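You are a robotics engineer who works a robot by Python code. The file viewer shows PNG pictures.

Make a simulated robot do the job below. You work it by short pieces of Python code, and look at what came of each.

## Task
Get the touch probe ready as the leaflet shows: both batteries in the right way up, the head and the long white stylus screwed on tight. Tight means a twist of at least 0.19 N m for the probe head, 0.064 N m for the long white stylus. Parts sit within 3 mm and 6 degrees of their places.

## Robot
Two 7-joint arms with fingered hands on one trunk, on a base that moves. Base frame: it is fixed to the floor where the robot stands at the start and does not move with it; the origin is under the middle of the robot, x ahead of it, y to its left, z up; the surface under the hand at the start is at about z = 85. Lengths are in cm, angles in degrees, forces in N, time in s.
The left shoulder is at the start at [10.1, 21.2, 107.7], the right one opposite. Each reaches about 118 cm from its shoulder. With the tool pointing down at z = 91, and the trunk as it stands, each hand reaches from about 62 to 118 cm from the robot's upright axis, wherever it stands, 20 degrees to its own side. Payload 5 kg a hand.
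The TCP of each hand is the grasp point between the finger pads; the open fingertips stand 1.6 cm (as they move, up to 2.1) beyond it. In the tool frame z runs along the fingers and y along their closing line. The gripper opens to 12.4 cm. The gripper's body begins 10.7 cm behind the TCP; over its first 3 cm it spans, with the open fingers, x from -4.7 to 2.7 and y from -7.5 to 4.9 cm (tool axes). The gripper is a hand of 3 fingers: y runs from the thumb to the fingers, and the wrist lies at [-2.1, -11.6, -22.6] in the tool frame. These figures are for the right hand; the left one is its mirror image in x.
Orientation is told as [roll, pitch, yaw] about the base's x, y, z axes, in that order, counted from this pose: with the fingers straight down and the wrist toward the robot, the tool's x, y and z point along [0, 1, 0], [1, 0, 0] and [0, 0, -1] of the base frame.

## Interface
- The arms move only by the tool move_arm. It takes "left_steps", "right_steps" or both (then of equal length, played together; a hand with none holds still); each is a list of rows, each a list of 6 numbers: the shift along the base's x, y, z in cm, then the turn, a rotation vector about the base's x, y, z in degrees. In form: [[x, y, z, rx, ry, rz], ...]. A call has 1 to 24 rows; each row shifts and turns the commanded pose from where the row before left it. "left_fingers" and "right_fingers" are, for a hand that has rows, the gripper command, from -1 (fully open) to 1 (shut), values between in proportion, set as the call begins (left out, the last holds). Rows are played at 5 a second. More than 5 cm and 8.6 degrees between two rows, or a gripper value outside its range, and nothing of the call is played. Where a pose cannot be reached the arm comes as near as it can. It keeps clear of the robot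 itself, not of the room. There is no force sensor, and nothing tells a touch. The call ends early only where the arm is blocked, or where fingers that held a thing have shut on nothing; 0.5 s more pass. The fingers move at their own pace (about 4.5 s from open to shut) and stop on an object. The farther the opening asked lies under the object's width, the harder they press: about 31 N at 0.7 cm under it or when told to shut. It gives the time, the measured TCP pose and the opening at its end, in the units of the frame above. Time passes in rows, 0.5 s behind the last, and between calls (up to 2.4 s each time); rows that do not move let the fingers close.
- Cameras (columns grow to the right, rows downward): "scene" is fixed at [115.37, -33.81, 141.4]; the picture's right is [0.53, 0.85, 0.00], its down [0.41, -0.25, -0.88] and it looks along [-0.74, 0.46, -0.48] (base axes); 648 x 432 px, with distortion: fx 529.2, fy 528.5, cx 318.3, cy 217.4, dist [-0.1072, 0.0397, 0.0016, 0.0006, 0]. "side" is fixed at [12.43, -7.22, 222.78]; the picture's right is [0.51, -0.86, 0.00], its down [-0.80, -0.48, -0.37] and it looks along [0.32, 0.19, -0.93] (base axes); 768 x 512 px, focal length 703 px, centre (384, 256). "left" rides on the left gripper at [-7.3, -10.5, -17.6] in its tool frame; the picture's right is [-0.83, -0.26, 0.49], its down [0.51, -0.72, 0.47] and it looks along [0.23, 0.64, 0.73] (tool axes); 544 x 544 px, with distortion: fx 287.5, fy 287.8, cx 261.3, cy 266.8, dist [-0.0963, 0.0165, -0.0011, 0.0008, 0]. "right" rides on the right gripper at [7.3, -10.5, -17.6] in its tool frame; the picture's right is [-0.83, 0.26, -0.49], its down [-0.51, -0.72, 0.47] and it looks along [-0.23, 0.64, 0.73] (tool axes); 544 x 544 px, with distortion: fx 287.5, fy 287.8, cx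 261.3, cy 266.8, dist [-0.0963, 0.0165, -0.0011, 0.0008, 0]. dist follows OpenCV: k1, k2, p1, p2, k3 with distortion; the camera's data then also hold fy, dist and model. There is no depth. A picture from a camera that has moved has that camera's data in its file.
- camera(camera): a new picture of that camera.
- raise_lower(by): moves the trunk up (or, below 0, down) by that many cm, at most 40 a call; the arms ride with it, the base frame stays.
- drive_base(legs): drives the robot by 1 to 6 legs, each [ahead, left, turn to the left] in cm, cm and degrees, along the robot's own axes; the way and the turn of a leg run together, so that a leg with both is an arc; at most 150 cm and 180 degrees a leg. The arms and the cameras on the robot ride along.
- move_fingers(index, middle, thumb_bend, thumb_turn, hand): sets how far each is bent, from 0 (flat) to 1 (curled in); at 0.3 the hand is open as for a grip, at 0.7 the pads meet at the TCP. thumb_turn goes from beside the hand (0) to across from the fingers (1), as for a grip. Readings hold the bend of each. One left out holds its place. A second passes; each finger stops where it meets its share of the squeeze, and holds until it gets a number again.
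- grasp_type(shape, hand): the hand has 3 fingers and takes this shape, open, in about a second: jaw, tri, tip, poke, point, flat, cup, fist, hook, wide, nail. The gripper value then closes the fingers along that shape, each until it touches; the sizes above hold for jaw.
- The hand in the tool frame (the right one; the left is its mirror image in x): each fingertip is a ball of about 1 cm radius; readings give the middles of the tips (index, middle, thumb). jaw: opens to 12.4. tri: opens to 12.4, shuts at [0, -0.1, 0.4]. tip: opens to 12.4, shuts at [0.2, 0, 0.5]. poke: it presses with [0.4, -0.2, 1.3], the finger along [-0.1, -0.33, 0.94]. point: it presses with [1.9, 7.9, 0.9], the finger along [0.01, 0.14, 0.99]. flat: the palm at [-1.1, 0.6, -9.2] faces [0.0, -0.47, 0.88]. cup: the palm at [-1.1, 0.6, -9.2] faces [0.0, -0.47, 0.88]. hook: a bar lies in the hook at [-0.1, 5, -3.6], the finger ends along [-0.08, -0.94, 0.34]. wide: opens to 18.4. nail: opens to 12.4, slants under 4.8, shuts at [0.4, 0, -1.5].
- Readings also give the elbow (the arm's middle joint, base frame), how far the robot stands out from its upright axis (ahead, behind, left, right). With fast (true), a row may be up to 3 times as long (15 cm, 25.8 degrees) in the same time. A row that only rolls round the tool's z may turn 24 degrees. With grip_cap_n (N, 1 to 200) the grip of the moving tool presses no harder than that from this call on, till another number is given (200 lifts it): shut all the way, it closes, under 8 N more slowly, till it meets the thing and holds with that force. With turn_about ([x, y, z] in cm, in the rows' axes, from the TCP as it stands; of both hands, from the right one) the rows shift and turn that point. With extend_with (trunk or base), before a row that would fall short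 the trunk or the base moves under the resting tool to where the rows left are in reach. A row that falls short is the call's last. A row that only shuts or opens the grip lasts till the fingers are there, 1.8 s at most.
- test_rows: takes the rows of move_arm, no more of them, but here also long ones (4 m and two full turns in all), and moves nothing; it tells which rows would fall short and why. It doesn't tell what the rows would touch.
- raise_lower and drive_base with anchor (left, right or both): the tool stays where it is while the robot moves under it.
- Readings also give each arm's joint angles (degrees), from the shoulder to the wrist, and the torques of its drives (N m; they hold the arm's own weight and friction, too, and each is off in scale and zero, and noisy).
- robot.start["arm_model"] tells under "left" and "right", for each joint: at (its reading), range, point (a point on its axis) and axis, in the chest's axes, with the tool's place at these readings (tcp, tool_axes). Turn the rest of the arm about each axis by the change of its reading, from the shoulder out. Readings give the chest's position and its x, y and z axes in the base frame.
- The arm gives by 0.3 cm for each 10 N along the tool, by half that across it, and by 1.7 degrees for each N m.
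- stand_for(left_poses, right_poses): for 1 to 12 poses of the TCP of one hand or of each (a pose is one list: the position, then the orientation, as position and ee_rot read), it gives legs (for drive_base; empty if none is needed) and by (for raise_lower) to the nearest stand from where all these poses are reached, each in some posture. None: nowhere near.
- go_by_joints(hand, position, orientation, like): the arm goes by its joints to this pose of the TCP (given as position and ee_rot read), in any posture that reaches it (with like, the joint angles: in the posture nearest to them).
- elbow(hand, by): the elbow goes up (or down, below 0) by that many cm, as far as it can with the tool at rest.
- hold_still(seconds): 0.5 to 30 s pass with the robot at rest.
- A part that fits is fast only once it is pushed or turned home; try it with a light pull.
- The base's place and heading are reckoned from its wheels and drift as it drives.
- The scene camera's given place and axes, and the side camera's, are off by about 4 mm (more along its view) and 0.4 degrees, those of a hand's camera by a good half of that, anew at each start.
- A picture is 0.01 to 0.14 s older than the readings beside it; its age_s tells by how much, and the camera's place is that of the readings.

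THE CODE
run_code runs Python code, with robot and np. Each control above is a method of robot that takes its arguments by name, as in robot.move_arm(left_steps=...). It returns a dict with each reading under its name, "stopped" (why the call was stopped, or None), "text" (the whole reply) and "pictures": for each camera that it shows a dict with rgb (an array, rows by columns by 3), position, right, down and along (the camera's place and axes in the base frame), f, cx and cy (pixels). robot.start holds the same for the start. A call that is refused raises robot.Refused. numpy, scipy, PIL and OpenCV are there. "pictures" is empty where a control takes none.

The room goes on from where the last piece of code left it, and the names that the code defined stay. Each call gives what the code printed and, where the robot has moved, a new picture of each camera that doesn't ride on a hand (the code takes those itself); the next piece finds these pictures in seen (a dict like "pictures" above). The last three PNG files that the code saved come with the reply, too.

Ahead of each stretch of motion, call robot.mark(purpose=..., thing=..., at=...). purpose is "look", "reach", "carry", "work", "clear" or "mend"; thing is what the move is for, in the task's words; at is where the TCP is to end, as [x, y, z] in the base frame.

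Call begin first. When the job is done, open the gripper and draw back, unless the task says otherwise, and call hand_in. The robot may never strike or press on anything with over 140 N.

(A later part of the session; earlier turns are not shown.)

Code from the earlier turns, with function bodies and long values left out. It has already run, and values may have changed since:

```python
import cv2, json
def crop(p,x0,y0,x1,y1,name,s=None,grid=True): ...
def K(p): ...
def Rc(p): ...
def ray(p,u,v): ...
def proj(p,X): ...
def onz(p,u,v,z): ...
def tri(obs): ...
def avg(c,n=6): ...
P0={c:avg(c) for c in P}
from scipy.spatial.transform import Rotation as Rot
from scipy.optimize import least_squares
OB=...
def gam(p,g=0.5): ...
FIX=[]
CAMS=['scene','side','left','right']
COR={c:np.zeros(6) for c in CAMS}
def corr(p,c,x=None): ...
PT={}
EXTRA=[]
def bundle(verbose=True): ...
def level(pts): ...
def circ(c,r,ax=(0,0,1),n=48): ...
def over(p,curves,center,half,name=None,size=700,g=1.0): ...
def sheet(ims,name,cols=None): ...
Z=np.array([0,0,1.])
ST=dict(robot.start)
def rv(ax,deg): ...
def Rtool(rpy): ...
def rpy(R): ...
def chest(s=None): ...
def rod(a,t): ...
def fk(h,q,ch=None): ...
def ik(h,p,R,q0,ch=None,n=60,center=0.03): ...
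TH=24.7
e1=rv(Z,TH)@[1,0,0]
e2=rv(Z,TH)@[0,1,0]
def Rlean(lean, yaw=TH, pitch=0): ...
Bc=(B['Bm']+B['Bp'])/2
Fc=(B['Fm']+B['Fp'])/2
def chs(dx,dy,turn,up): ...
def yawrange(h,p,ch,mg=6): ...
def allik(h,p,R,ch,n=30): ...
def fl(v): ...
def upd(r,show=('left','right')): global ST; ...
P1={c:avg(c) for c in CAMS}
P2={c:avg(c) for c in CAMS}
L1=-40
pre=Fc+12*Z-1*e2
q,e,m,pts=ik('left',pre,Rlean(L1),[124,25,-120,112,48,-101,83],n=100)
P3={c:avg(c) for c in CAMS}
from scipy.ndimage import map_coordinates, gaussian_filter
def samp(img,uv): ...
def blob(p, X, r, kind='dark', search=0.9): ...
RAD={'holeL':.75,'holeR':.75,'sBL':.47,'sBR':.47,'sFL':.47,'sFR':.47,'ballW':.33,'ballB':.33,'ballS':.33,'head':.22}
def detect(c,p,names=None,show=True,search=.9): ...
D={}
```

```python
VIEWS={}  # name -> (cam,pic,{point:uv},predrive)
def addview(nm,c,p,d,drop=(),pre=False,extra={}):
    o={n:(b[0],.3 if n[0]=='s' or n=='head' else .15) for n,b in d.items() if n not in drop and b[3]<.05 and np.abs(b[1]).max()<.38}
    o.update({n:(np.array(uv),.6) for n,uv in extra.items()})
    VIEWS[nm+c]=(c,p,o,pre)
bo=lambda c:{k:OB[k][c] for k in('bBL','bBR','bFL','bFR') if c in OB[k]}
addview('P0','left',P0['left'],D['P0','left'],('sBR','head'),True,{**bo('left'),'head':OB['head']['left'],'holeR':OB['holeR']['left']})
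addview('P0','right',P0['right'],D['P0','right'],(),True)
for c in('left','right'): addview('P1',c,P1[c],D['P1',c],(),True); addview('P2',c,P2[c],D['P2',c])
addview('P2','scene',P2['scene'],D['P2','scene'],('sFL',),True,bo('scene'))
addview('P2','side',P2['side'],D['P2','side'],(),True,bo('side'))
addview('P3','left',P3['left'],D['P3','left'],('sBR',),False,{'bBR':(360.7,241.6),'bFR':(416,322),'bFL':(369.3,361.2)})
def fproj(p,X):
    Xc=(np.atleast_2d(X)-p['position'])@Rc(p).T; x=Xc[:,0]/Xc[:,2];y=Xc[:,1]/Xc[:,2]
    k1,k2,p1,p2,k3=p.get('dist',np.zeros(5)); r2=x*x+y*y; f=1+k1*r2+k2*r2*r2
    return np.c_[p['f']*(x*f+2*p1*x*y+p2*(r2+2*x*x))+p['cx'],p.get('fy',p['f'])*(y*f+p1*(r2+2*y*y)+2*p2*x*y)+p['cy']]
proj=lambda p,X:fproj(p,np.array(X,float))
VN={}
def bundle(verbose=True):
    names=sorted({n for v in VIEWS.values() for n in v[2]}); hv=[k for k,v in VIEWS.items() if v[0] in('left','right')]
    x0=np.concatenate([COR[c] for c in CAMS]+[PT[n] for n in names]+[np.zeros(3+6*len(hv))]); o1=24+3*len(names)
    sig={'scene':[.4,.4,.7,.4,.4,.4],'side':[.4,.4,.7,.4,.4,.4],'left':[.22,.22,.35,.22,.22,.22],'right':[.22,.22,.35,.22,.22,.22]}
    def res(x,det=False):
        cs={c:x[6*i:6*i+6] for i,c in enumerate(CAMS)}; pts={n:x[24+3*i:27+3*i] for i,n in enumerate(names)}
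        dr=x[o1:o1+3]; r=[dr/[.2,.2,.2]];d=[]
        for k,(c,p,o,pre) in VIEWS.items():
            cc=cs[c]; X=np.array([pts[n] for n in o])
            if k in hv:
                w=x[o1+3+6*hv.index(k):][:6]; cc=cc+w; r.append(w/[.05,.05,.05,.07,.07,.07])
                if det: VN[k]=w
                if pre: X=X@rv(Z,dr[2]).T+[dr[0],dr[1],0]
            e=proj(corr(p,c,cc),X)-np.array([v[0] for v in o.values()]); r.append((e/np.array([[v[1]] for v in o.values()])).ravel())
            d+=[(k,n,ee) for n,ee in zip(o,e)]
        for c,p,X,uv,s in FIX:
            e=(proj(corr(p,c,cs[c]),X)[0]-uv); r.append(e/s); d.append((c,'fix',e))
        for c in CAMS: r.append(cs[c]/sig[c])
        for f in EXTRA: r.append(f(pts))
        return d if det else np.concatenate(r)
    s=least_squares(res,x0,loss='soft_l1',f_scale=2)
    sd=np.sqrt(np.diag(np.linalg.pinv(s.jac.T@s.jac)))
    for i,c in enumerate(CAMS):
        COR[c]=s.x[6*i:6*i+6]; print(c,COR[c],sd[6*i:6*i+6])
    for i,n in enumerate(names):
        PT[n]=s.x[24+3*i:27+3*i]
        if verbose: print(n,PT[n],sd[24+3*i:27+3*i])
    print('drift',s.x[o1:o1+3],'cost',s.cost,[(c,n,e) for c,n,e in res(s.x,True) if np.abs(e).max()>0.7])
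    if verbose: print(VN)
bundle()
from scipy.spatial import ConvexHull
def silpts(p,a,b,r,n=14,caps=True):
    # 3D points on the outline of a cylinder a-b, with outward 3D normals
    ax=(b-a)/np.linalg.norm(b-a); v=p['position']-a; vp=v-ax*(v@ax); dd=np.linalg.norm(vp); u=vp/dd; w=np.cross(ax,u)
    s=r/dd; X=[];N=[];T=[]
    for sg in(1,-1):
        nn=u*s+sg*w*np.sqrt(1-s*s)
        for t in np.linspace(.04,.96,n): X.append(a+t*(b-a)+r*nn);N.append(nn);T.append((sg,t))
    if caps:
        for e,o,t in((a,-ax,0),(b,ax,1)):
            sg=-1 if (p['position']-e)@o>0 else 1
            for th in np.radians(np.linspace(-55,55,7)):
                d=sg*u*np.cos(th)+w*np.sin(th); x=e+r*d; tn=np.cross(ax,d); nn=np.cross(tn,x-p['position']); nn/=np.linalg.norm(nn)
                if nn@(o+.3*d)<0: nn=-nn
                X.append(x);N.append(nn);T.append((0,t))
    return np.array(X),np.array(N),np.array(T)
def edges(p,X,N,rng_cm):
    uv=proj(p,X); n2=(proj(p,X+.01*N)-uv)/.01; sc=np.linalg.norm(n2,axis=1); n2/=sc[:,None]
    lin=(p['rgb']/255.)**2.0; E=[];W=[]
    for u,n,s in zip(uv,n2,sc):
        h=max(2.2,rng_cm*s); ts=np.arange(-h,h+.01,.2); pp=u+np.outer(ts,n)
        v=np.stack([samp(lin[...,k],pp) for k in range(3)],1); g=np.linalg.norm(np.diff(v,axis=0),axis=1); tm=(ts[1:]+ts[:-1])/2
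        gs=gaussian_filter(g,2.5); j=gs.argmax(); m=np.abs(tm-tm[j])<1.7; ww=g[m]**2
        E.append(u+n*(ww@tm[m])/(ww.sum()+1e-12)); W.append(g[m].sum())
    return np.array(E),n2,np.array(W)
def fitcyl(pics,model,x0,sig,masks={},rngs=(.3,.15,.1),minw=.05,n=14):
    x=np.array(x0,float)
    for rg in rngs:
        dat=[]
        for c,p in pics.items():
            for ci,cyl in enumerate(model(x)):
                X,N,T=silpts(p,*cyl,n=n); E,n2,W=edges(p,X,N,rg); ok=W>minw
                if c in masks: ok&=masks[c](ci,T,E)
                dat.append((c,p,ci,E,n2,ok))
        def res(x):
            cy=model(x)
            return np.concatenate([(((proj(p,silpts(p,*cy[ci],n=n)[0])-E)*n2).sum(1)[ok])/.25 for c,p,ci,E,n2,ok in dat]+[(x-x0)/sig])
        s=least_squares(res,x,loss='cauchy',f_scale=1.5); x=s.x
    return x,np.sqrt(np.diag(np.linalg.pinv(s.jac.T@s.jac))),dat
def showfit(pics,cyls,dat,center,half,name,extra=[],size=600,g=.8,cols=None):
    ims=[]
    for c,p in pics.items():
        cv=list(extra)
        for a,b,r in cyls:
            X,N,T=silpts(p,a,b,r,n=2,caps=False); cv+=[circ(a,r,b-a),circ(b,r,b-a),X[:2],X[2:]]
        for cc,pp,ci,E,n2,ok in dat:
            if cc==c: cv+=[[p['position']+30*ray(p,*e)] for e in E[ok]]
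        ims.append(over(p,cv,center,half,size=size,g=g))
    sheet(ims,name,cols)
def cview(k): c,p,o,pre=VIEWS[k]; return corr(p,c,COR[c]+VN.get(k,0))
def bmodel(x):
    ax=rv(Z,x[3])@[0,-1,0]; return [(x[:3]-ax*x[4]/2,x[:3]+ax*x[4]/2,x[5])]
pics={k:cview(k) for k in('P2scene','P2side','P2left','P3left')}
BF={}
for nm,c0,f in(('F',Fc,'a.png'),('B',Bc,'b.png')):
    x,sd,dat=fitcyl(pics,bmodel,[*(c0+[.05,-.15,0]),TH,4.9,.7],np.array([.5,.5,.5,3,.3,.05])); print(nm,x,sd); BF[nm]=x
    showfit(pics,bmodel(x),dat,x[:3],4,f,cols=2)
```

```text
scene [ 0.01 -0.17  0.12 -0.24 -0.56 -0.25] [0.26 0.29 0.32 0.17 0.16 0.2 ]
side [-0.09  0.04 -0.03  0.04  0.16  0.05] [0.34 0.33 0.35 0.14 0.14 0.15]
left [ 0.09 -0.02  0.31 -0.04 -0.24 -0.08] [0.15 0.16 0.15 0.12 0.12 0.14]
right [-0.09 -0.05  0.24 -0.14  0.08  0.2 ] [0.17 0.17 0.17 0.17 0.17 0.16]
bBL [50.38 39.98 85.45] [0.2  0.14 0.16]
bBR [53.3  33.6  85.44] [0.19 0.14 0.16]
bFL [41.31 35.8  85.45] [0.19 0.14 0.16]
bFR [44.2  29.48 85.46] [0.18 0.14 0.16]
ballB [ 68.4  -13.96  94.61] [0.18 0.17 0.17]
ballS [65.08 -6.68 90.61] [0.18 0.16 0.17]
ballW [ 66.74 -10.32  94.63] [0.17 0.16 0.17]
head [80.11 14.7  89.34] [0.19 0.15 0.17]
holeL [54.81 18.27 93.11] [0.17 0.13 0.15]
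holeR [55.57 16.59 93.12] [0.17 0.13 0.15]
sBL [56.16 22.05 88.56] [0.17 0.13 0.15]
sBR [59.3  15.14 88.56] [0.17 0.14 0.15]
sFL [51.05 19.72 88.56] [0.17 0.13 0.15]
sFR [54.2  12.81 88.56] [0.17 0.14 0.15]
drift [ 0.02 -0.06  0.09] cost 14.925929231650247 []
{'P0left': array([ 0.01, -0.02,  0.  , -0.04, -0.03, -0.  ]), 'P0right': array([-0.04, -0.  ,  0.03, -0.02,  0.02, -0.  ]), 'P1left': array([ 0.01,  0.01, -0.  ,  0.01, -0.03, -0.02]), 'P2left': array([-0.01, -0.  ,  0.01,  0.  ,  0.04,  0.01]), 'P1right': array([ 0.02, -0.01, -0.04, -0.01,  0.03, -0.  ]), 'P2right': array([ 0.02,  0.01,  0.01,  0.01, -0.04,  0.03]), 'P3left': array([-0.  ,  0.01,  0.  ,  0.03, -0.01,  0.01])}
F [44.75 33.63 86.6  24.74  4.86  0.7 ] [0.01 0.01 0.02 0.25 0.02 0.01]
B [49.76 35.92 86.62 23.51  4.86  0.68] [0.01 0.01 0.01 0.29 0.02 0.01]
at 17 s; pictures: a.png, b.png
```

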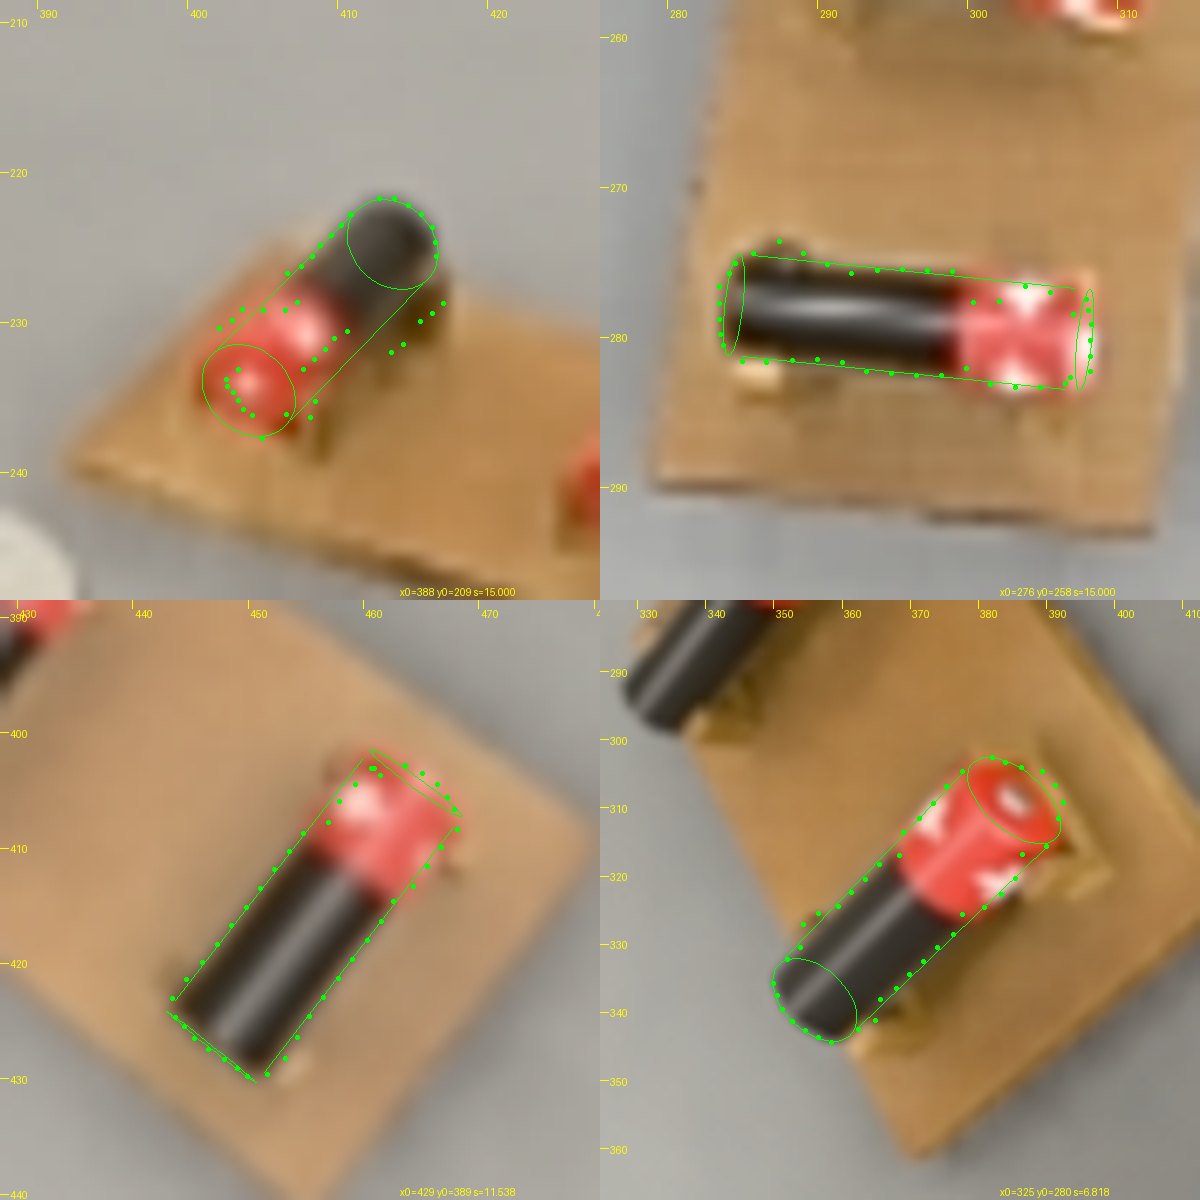

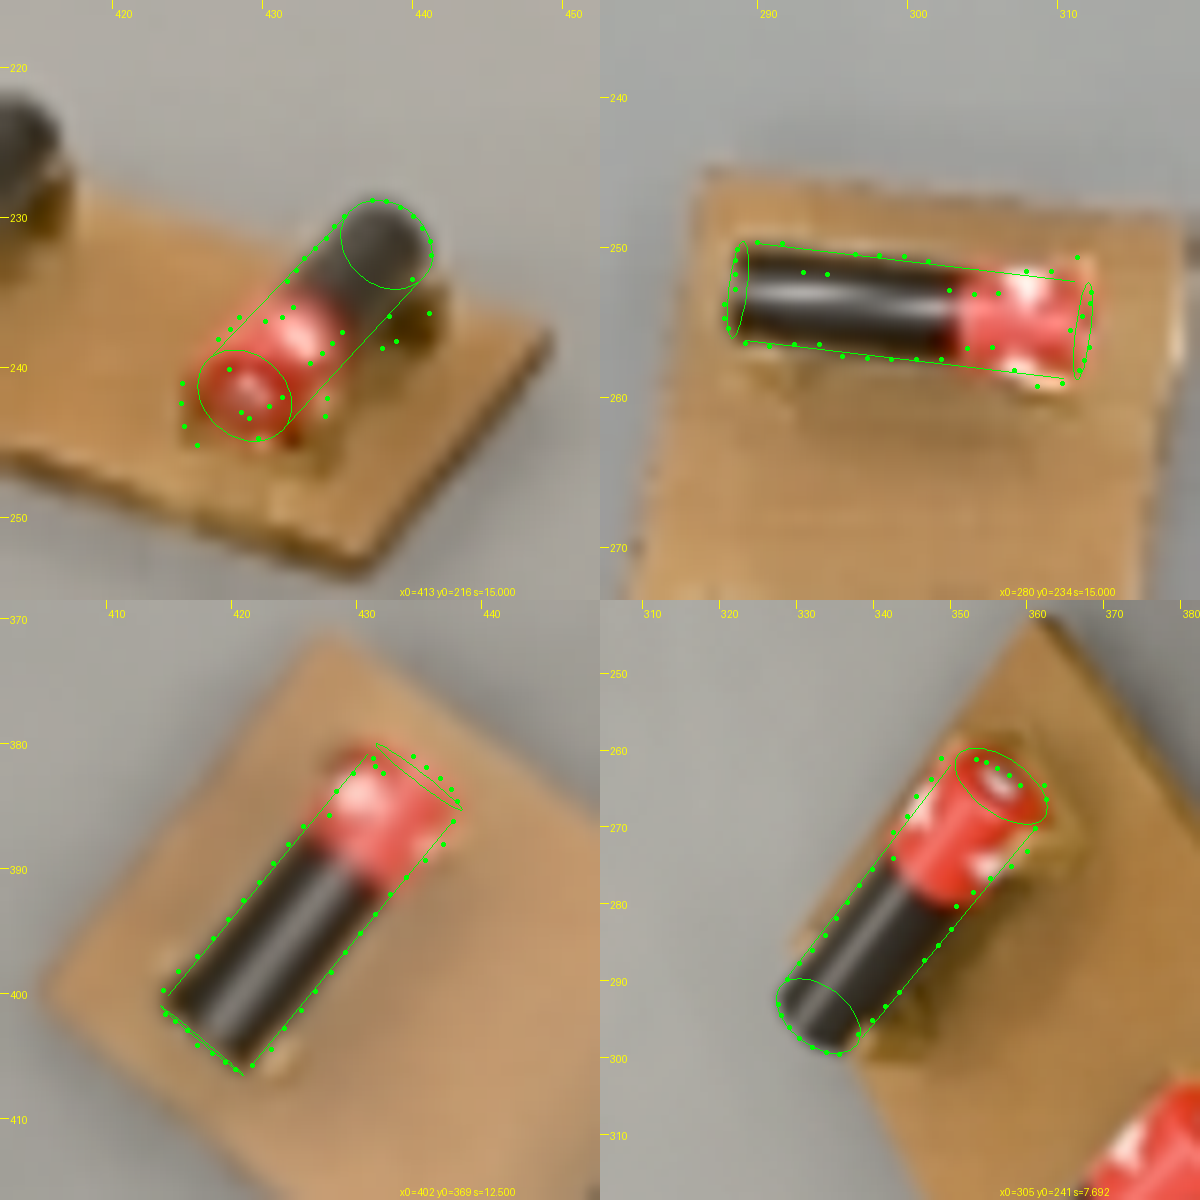

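```python
def pose(h): return np.array(ST[h+'_position'],float),Rtool(ST[h+'_ee_rot'])
def seg(p0,R0_,p1,R1,v=2.5,w=7,n=None):
    d=np.array(p1)-p0; r=np.degrees(Rot.from_matrix(R1@R0_.T).as_rotvec())
    n=n or max(1,int(np.ceil(max(np.linalg.norm(d)/v,np.linalg.norm(r)/w))))
    return [[float(a) for a in np.r_[d,r]/n]]*n
def path(h,wps):
    p,R=pose(h); rows=[]
    for w in wps:
        p1,R1=w[0],(R if w[1] is None else w[1]); rows+=seg(p,R,p1,R1,**(w[2] if len(w)>2 else {})); p,R=np.array(p1),R1
    return rows
def play(h,rows,f=None,**kw):
    for i in range(0,len(rows),24):
        a={h+'_steps':rows[i:i+24]}
        if f is not None and i==0: a[h+'_fingers']=float(f)
        r=upd(robot.move_arm(**a,**kw),[h])
        if r['stopped'] or 'short' in r['text']: print(r['text']); break
    return r
def gv(w): return 1-2*w/12.4
def snap(cs=CAMS,n=6):
    PP={c:avg(c,n) for c in cs}; return PP,{c:corr(PP[c],c) for c in cs}
def tips(h):
    p,R=pose(h); return p+np.array(ST[h+'_fingertips'])@R.T
def ball(p,X,r=1.): return circ(X,r,X-p['position'])
Fc=BF['F'][:3].copy(); Bc=BF['B'][:3].copy()
Rp1=Rlean(L1)
g1=Fc-0.45*e2+0.03*Z-Rp1@[-.1,0,.5]
r=play('left',path('left',[(g1+2.3*Z,Rp1,dict(n=15))]),f=gv(3.0))
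P4,C4=snap(); S4=dict(ST)
cy=bmodel(BF['F'])[0]
sheet([over(C4[c],[ball(C4[c],t) for t in tips('left')]+[circ(cy[0],.7,e2),circ(cy[1],.7,e2)],Fc+2*Z,7,size=800) for c in('left','scene')],'a.png')
D['P4']=detect('left',P4['left'])
```

```text
t 20.5 stopped None
left ('position', [44.95, 33.0, 89.31]) ('ee_rot', [40.0, 0.0, 24.8]) ('width', 3.06) ('fingertips', [[-0.22, 2.52, 0.47], [1.3, -0.38, -5.63], [-0.01, -2.63, 0.44]]) ('joint angles', [131.0, 22.7, -125.5, 117.8, 54.0, -99.3, 89.9]) ('joint torques', [40.29, -0.75, 13.48, -1.31, -1.24, -0.94, 0.17]) ('elbow', [24.7, 50.72, 131.76])
left sBL [326.31  93.37] [-0.08 -0.07] r 0.496 sd 0.082 sc 58
left sFL [379.93 135.25] [0.02 0.  ] r 0.563 sd 0.040 sc 50
at 20 s; pictures: scene, side, a.png
```

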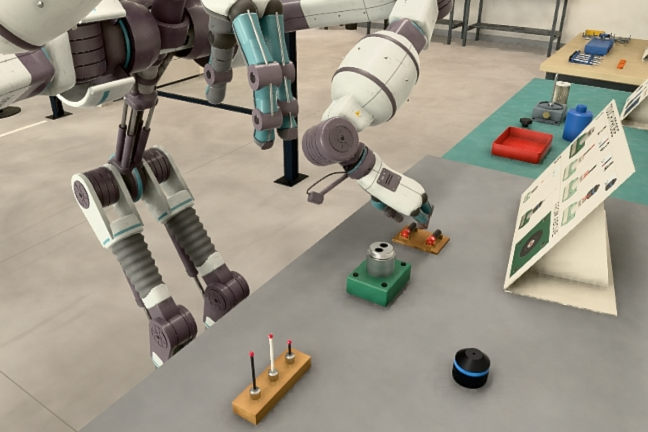

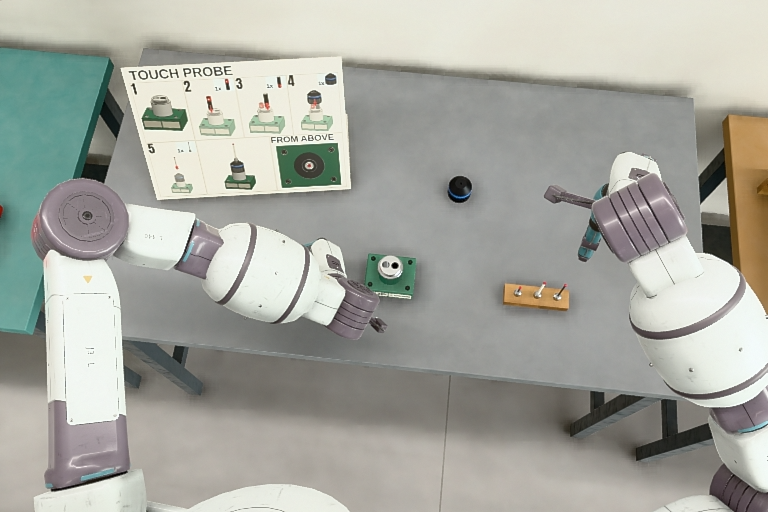

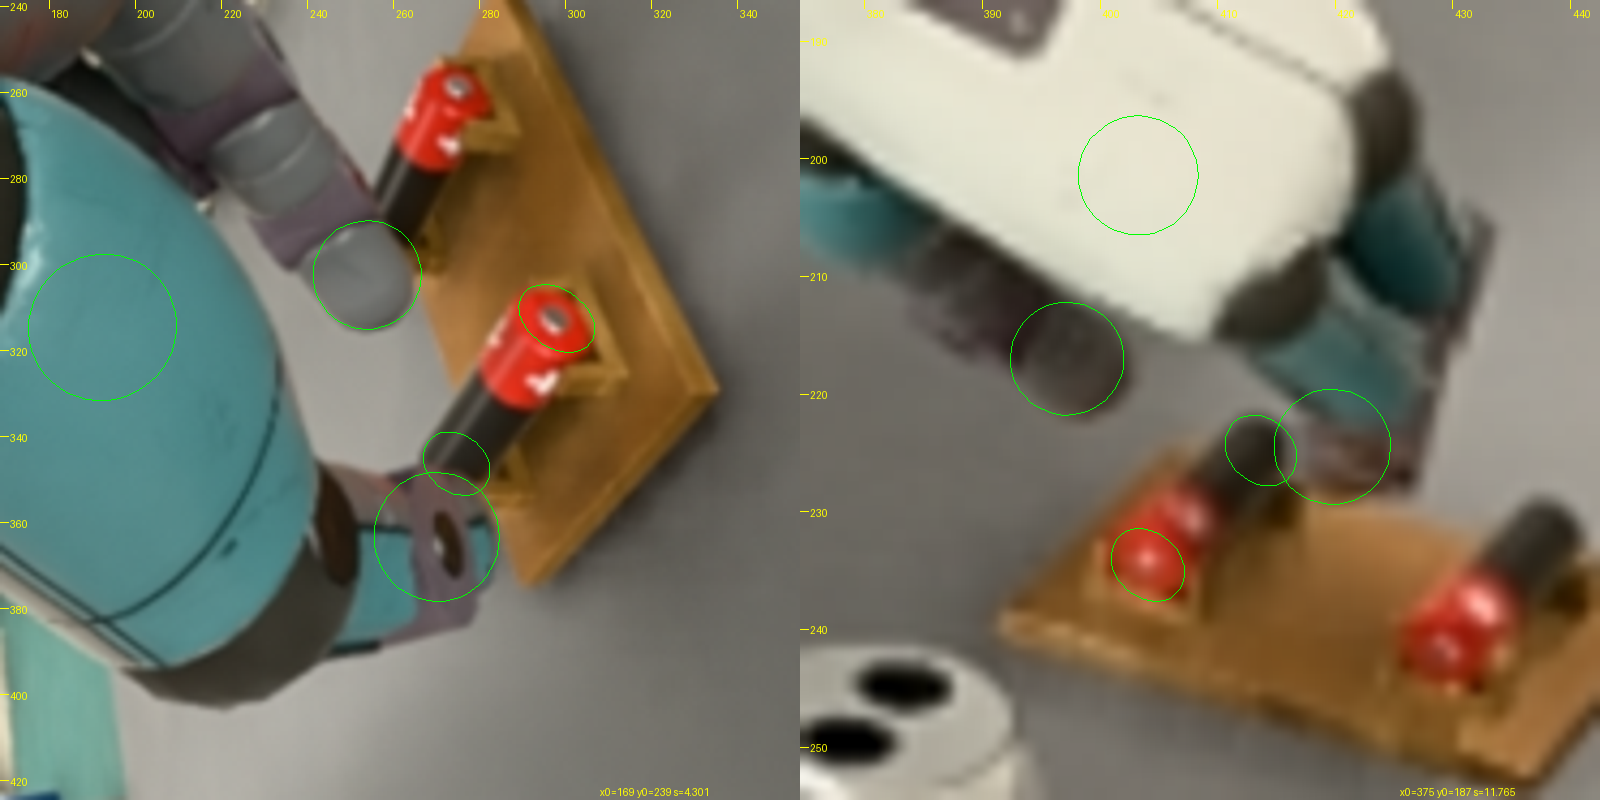

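```python
g1=Fc-0.42*e2-0.04*Z-Rp1@[-.11,-.05,.47]
r=play('left',path('left',[(g1,Rp1,dict(n=4))]))
r=play('left',[[0]*6]*3,f=1,grip_cap_n=18)
P5,C5=snap(['left','scene']); S5=dict(ST)
sheet([over(C5[c],[ball(C5[c],t) for t in tips('left')]+[circ(cy[0],.7,e2),circ(cy[1],.7,e2)],Fc,6,size=800) for c in('left','scene')],'a.png')
```

```text
t 21.8 stopped None
left ('position', [44.96, 33.19, 87.11]) ('ee_rot', [40.2, -0.3, 24.8]) ('width', 3.11) ('fingertips', [[-0.1, 2.43, 0.41], [1.3, -0.38, -5.63], [-0.01, -2.63, 0.44]]) ('joint angles', [129.2, 21.9, -126.9, 116.6, 52.4, -98.5, 91.2]) ('joint torques', [35.77, -1.13, 11.7, -1.05, -0.88, 0.09, 0.2]) ('elbow', [25.31, 50.15, 130.66])
t 24.5 stopped None
left ('position', [45.28, 33.37, 88.07]) ('ee_rot', [40.4, -1.2, 25.3]) ('width', 0.39) ('fingertips', [[-1.16, 0.88, 0.56], [1.27, -0.34, -6.88], [0.44, -1.49, 0.24]]) ('joint angles', [129.7, 21.9, -126.7, 116.7, 52.4, -99.4, 91.4]) ('joint torques', [22.91, -6.0, 8.77, 3.24, 1.38, 5.41, 0.66]) ('elbow', [25.28, 50.04, 131.13])
at 24 s; pictures: scene, side, a.png
```

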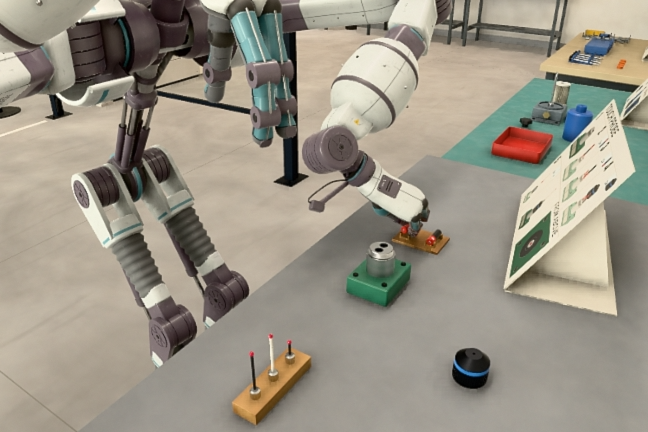

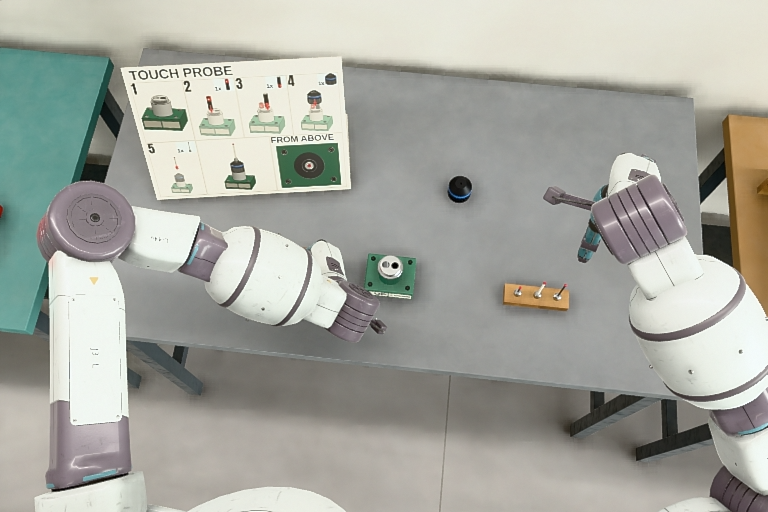

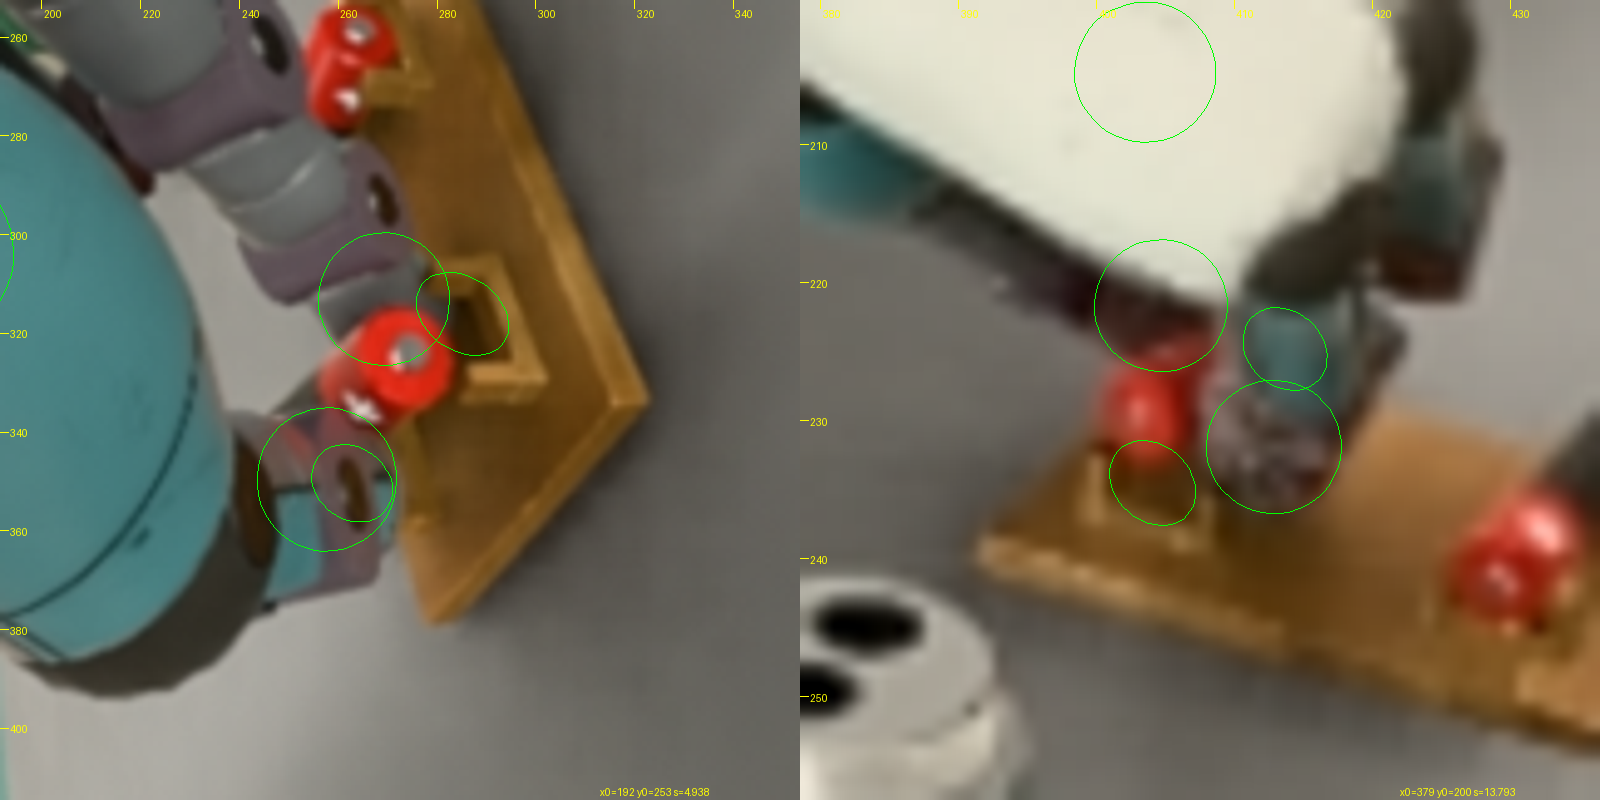

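```python
def wrench(h,s,s0):
    pp,RR,pts,axs=fk(h,s[h+'_joint angles'],chest(s))
    J=np.r_[np.cross(axs,(pp-pts)/100).T,axs.T]
    dt=np.array(s[h+'_joint torques'])-np.array(s0[h+'_joint torques'])
    w=1/np.array([1,1,.6,.6,.15,.15,.1])
    F=np.linalg.lstsq(-J.T[:,:3]*w[:,None],dt*w,rcond=None)[0]
    return F,dt+J.T[:,:3]@F
print(wrench('left',S5,S4)); print(tips('left'),ST['left_bend'],S4['left_bend'])
TF=np.array([e1,e2,Z]); print((tips('left')-Fc)@TF.T)
X,e=tri([(C5['left'],192+409/4.938-.5,253+352/4.938-.5),(C5['scene'],379+340/13.793-.5,200+418/13.793-.5)]); print('nub',TF@(X-Fc),e)
crop(gam(P5['left'],.7),170,200,350,400,'a.png',s=6)
crop(gam(P5['scene'],.7),360,180,460,260,'b.png',s=11)
```

```text
(array([ 0.16, 10.  , 28.75]), array([ 0.53,  0.05, -0.15,  0.06, -0.06,  0.14, -0.32]))
[[46.32 33.29 86.91]
 [46.35 30.01 94.12]
 [43.72 33.18 88.14]] [0.69, 1.0, 0.66, 1.0] [0.6, 0.93, 0.61, 1.0]
[[ 1.28 -0.96  0.31]
 [-0.06 -3.95  7.53]
 [-1.12  0.02  1.54]]
nub [-0.41 -2.13  0.85] [array([ 0., -0.]), array([ 0., -0.])]
at 24 s; pictures: a.png, b.png
```

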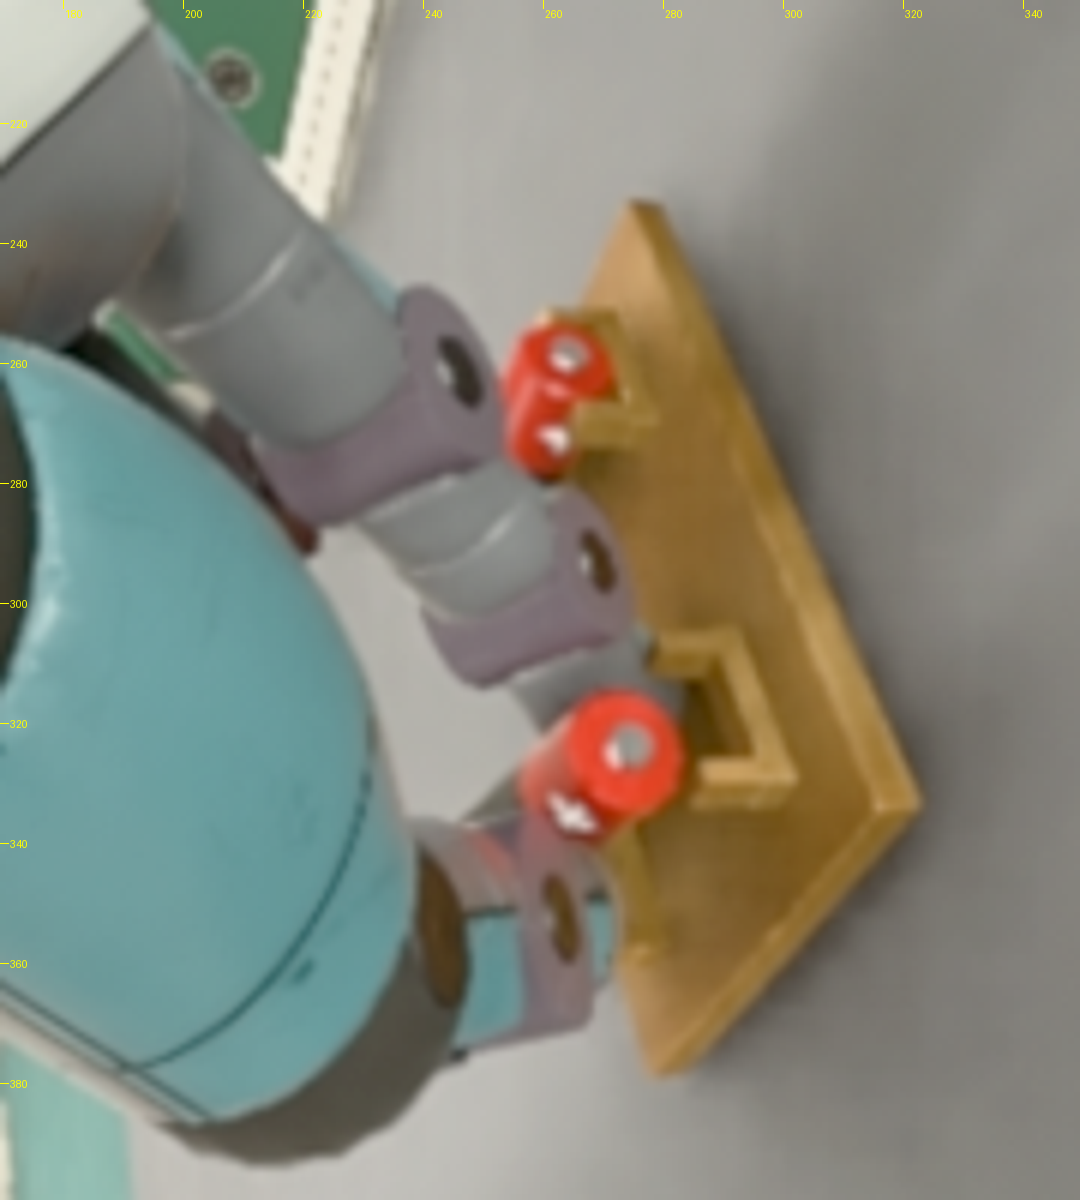

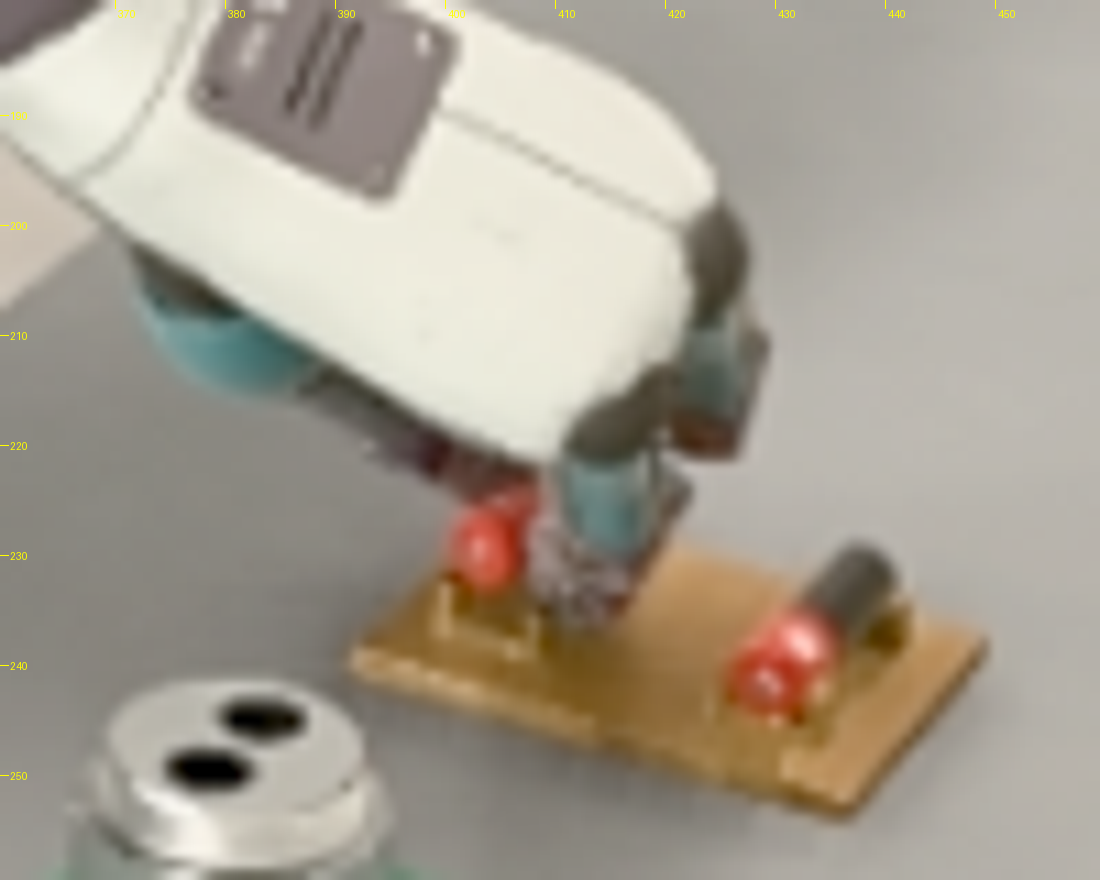

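```python
robot.mark(purpose='mend',thing='first battery',at=fl(g1+.15*Z))
r=play('left',[[0,0,.05,0,0,0]]*3+[[0]*6]*3,grip_cap_n=4)
P6,C6=snap(['left','scene']); S6=dict(ST)
print(wrench('left',S6,S4)); print((tips('left')-Fc)@TF.T,ST['left_bend'])
sheet([over(C6[c],[ball(C6[c],t) for t in tips('left')]+[circ(cy[0],.7,e2),circ(cy[1],.7,e2)],Fc,6,size=800,g=.7) for c in('left','scene')],'a.png')
```

```text
t 25.9 stopped None
left ('position', [45.05, 33.24, 87.4]) ('ee_rot', [39.9, -0.2, 24.7]) ('width', 0.61) ('fingertips', [[-0.2, 0.91, 0.51], [1.27, -0.34, -6.88], [0.59, -1.94, 0.25]]) ('joint angles', [129.4, 22.0, -126.7, 116.6, 52.6, -98.4, 90.9]) ('joint torques', [36.34, -0.61, 11.22, -0.78, -0.98, 0.03, 0.2]) ('elbow', [25.58, 50.63, 130.75])
(array([-0.81, -0.69,  6.91]), array([-0.33, -0.01, -0.24,  0.61, -0.11,  0.02, -0.1 ]))
[[ 1.02 -0.3   0.29]
 [-0.25 -3.91  6.9 ]
 [-1.83  0.14  0.98]] [0.68, 1.0, 0.64, 1.0]
at 26 s; pictures: scene, side, a.png
```

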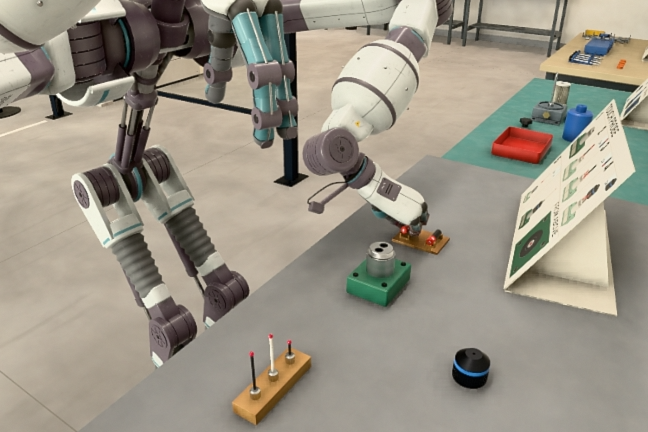

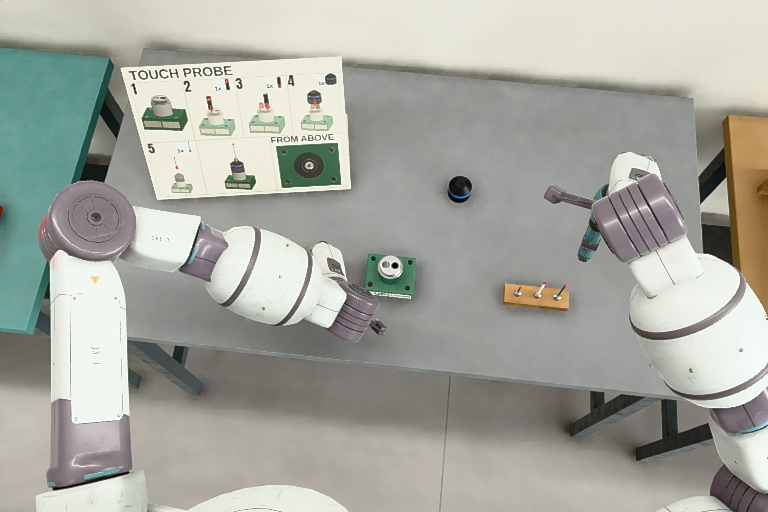

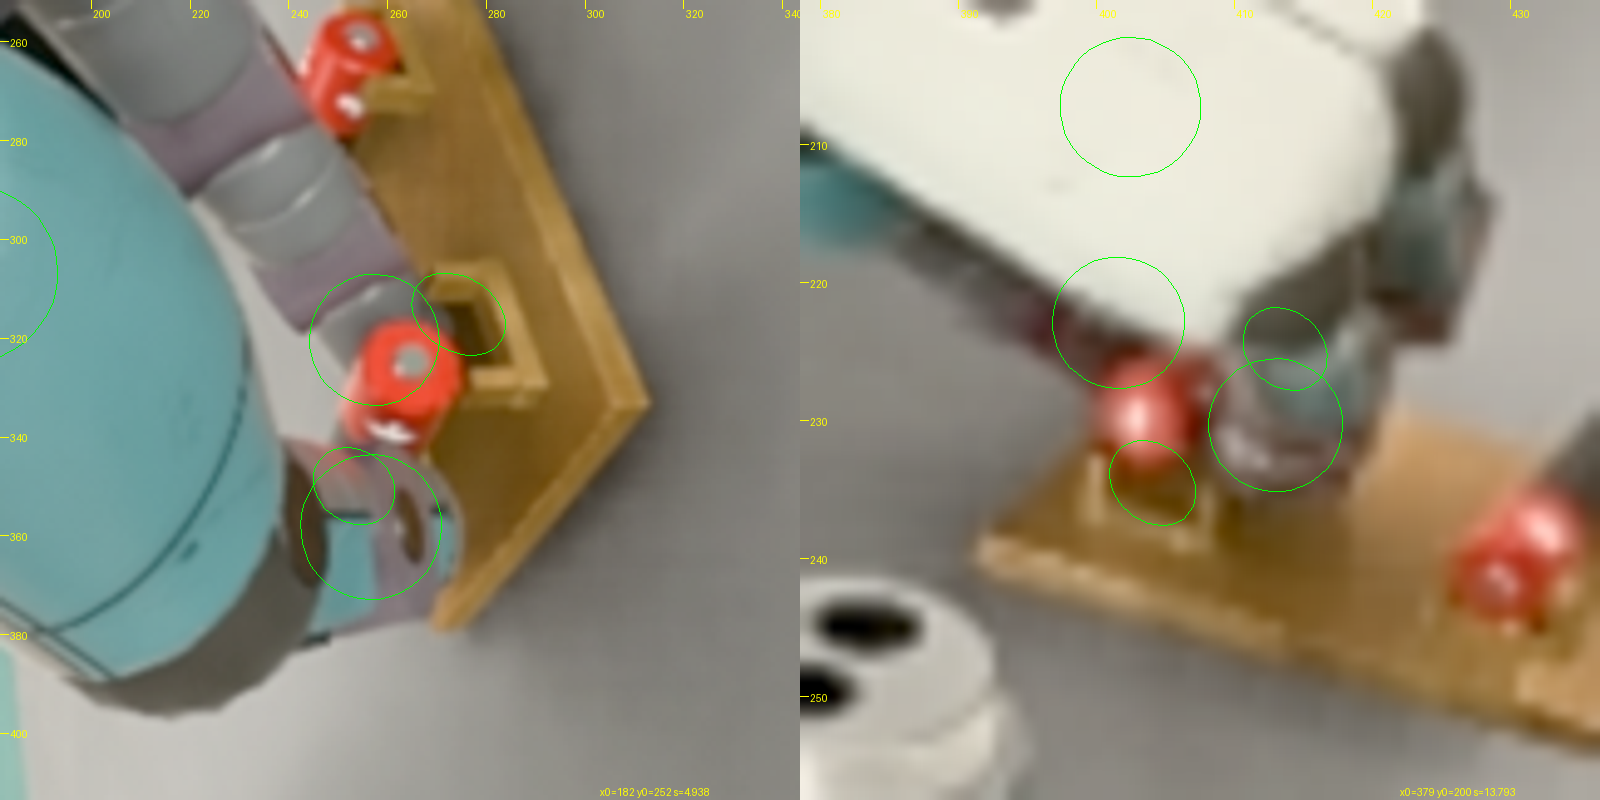

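```python
robot.mark(purpose='carry',thing='first battery',at=fl(PT['holeL']+3.5*Z))
r=play('left',[[0,0,.3,0,0,0]]*3+[[0,0,.55,0,0,0]]*3)
P7,C7=snap(['left','scene']); S7=dict(ST)
print(wrench('left',S7,S4)); print((tips('left')-Fc)@TF.T,ST['left_bend'])
sheet([over(C7[c],[ball(C7[c],t) for t in tips('left')],Fc+2.5*Z,6,size=900,g=.7) for c in('left','scene')],'a.png')
```

```text
t 27.6 stopped None
left ('position', [45.13, 33.02, 89.84]) ('ee_rot', [40.0, -0.1, 24.7]) ('width', 0.38) ('fingertips', [[-0.38, 1.01, 0.6], [1.3, -0.42, -6.55], [0.42, -1.91, 0.39]]) ('joint angles', [131.0, 22.9, -125.2, 117.8, 54.0, -99.4, 89.5]) ('joint torques', [40.68, -0.24, 13.17, -1.82, -1.16, -0.86, 0.03]) ('elbow', [24.65, 50.93, 131.91])
(array([-0.04, -0.58,  0.65]), array([ 0.68,  0.25,  0.08, -0.38,  0.05,  0.09, -0.14]))
[[ 1.1  -0.61  2.54]
 [-0.34 -3.92  9.1 ]
 [-1.82 -0.14  3.21]] [0.67, 0.97, 0.67, 1.0]
at 28 s; pictures: scene, side, a.png
```

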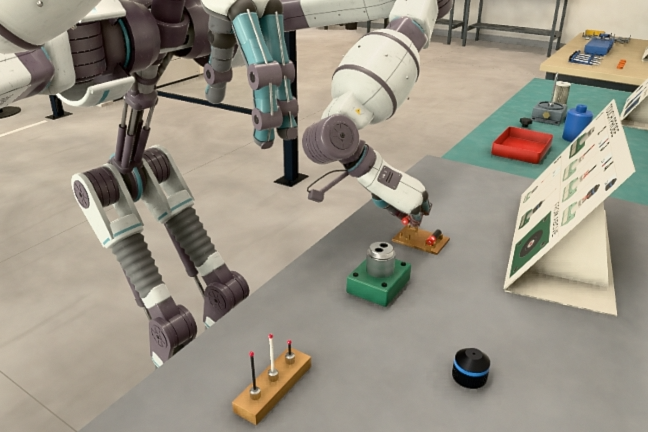

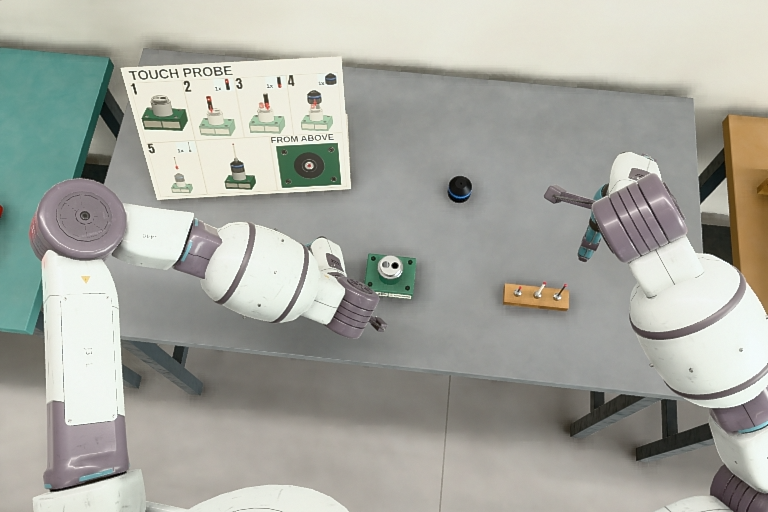

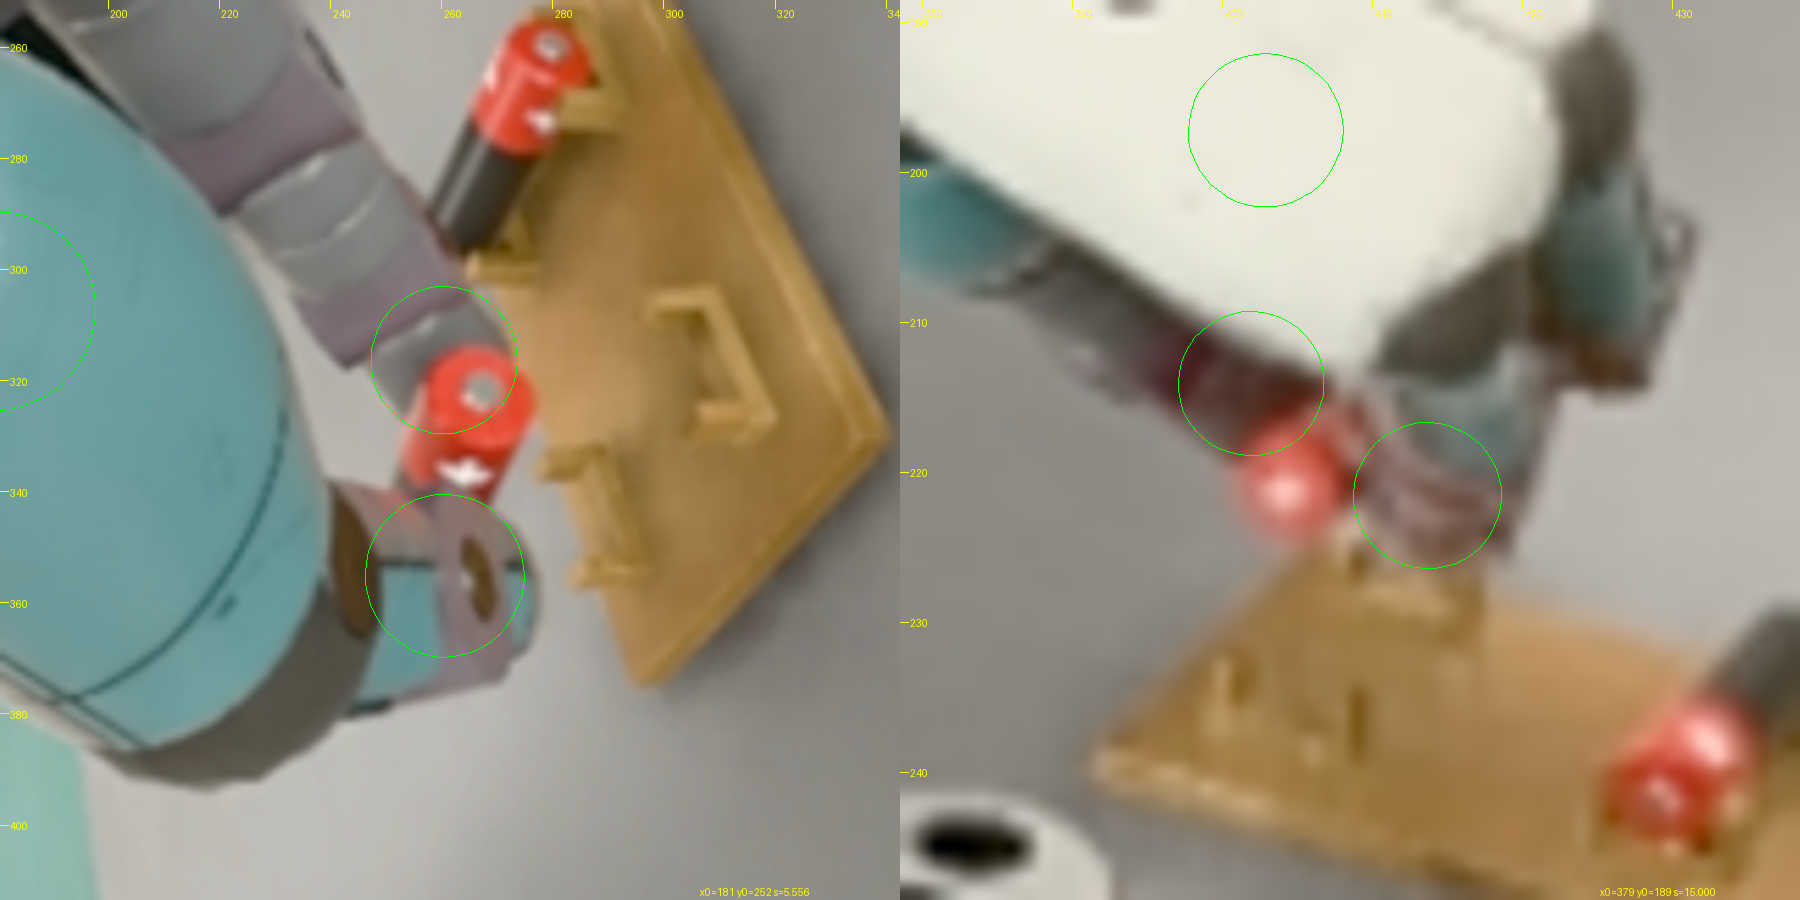

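```python
X,e=tri([(C7['left'],181+481/5.556-.5,252+391/5.556-.5),(C7['scene'],379+385/15-.5,189+490/15-.5)]); print('nub',TF@(X-Fc),e)
p,R=pose('left'); print('nub tool',R.T@(X-p))
def axis(a,b): return TF.T@(rv([1,0,0],b)@rv(Z,-a)@[0,1,0])  # toward the minus end
ims=[]
for a,b in((0,0),(0,-8),(-6,-8),(6,-8),(0,-16),(-6,0)):
    ax=axis(a,b); f=X+.12*ax
    cv=[circ(X,.25,ax),circ(f,.7,ax),circ(f+1.7*ax,.7,ax),circ(f+4.88*ax,.7,ax)]
    Xs,_,_=silpts(C7['left'],f,f+4.88*ax,.7,n=2,caps=False); cv+=[Xs[:2],Xs[2:]]
    ims.append(over(C7['left'],cv,X+2*e2,2.5,size=550,g=.7))
sheet(ims,'a.png',3)
```

```text
nub [-0.36 -2.1   2.93] [array([ 0.7, -0.2]), array([ 0.1, -0.2])]
nub tool [-1.27 -0.46 -0.66]
at 28 s; pictures: a.png
```

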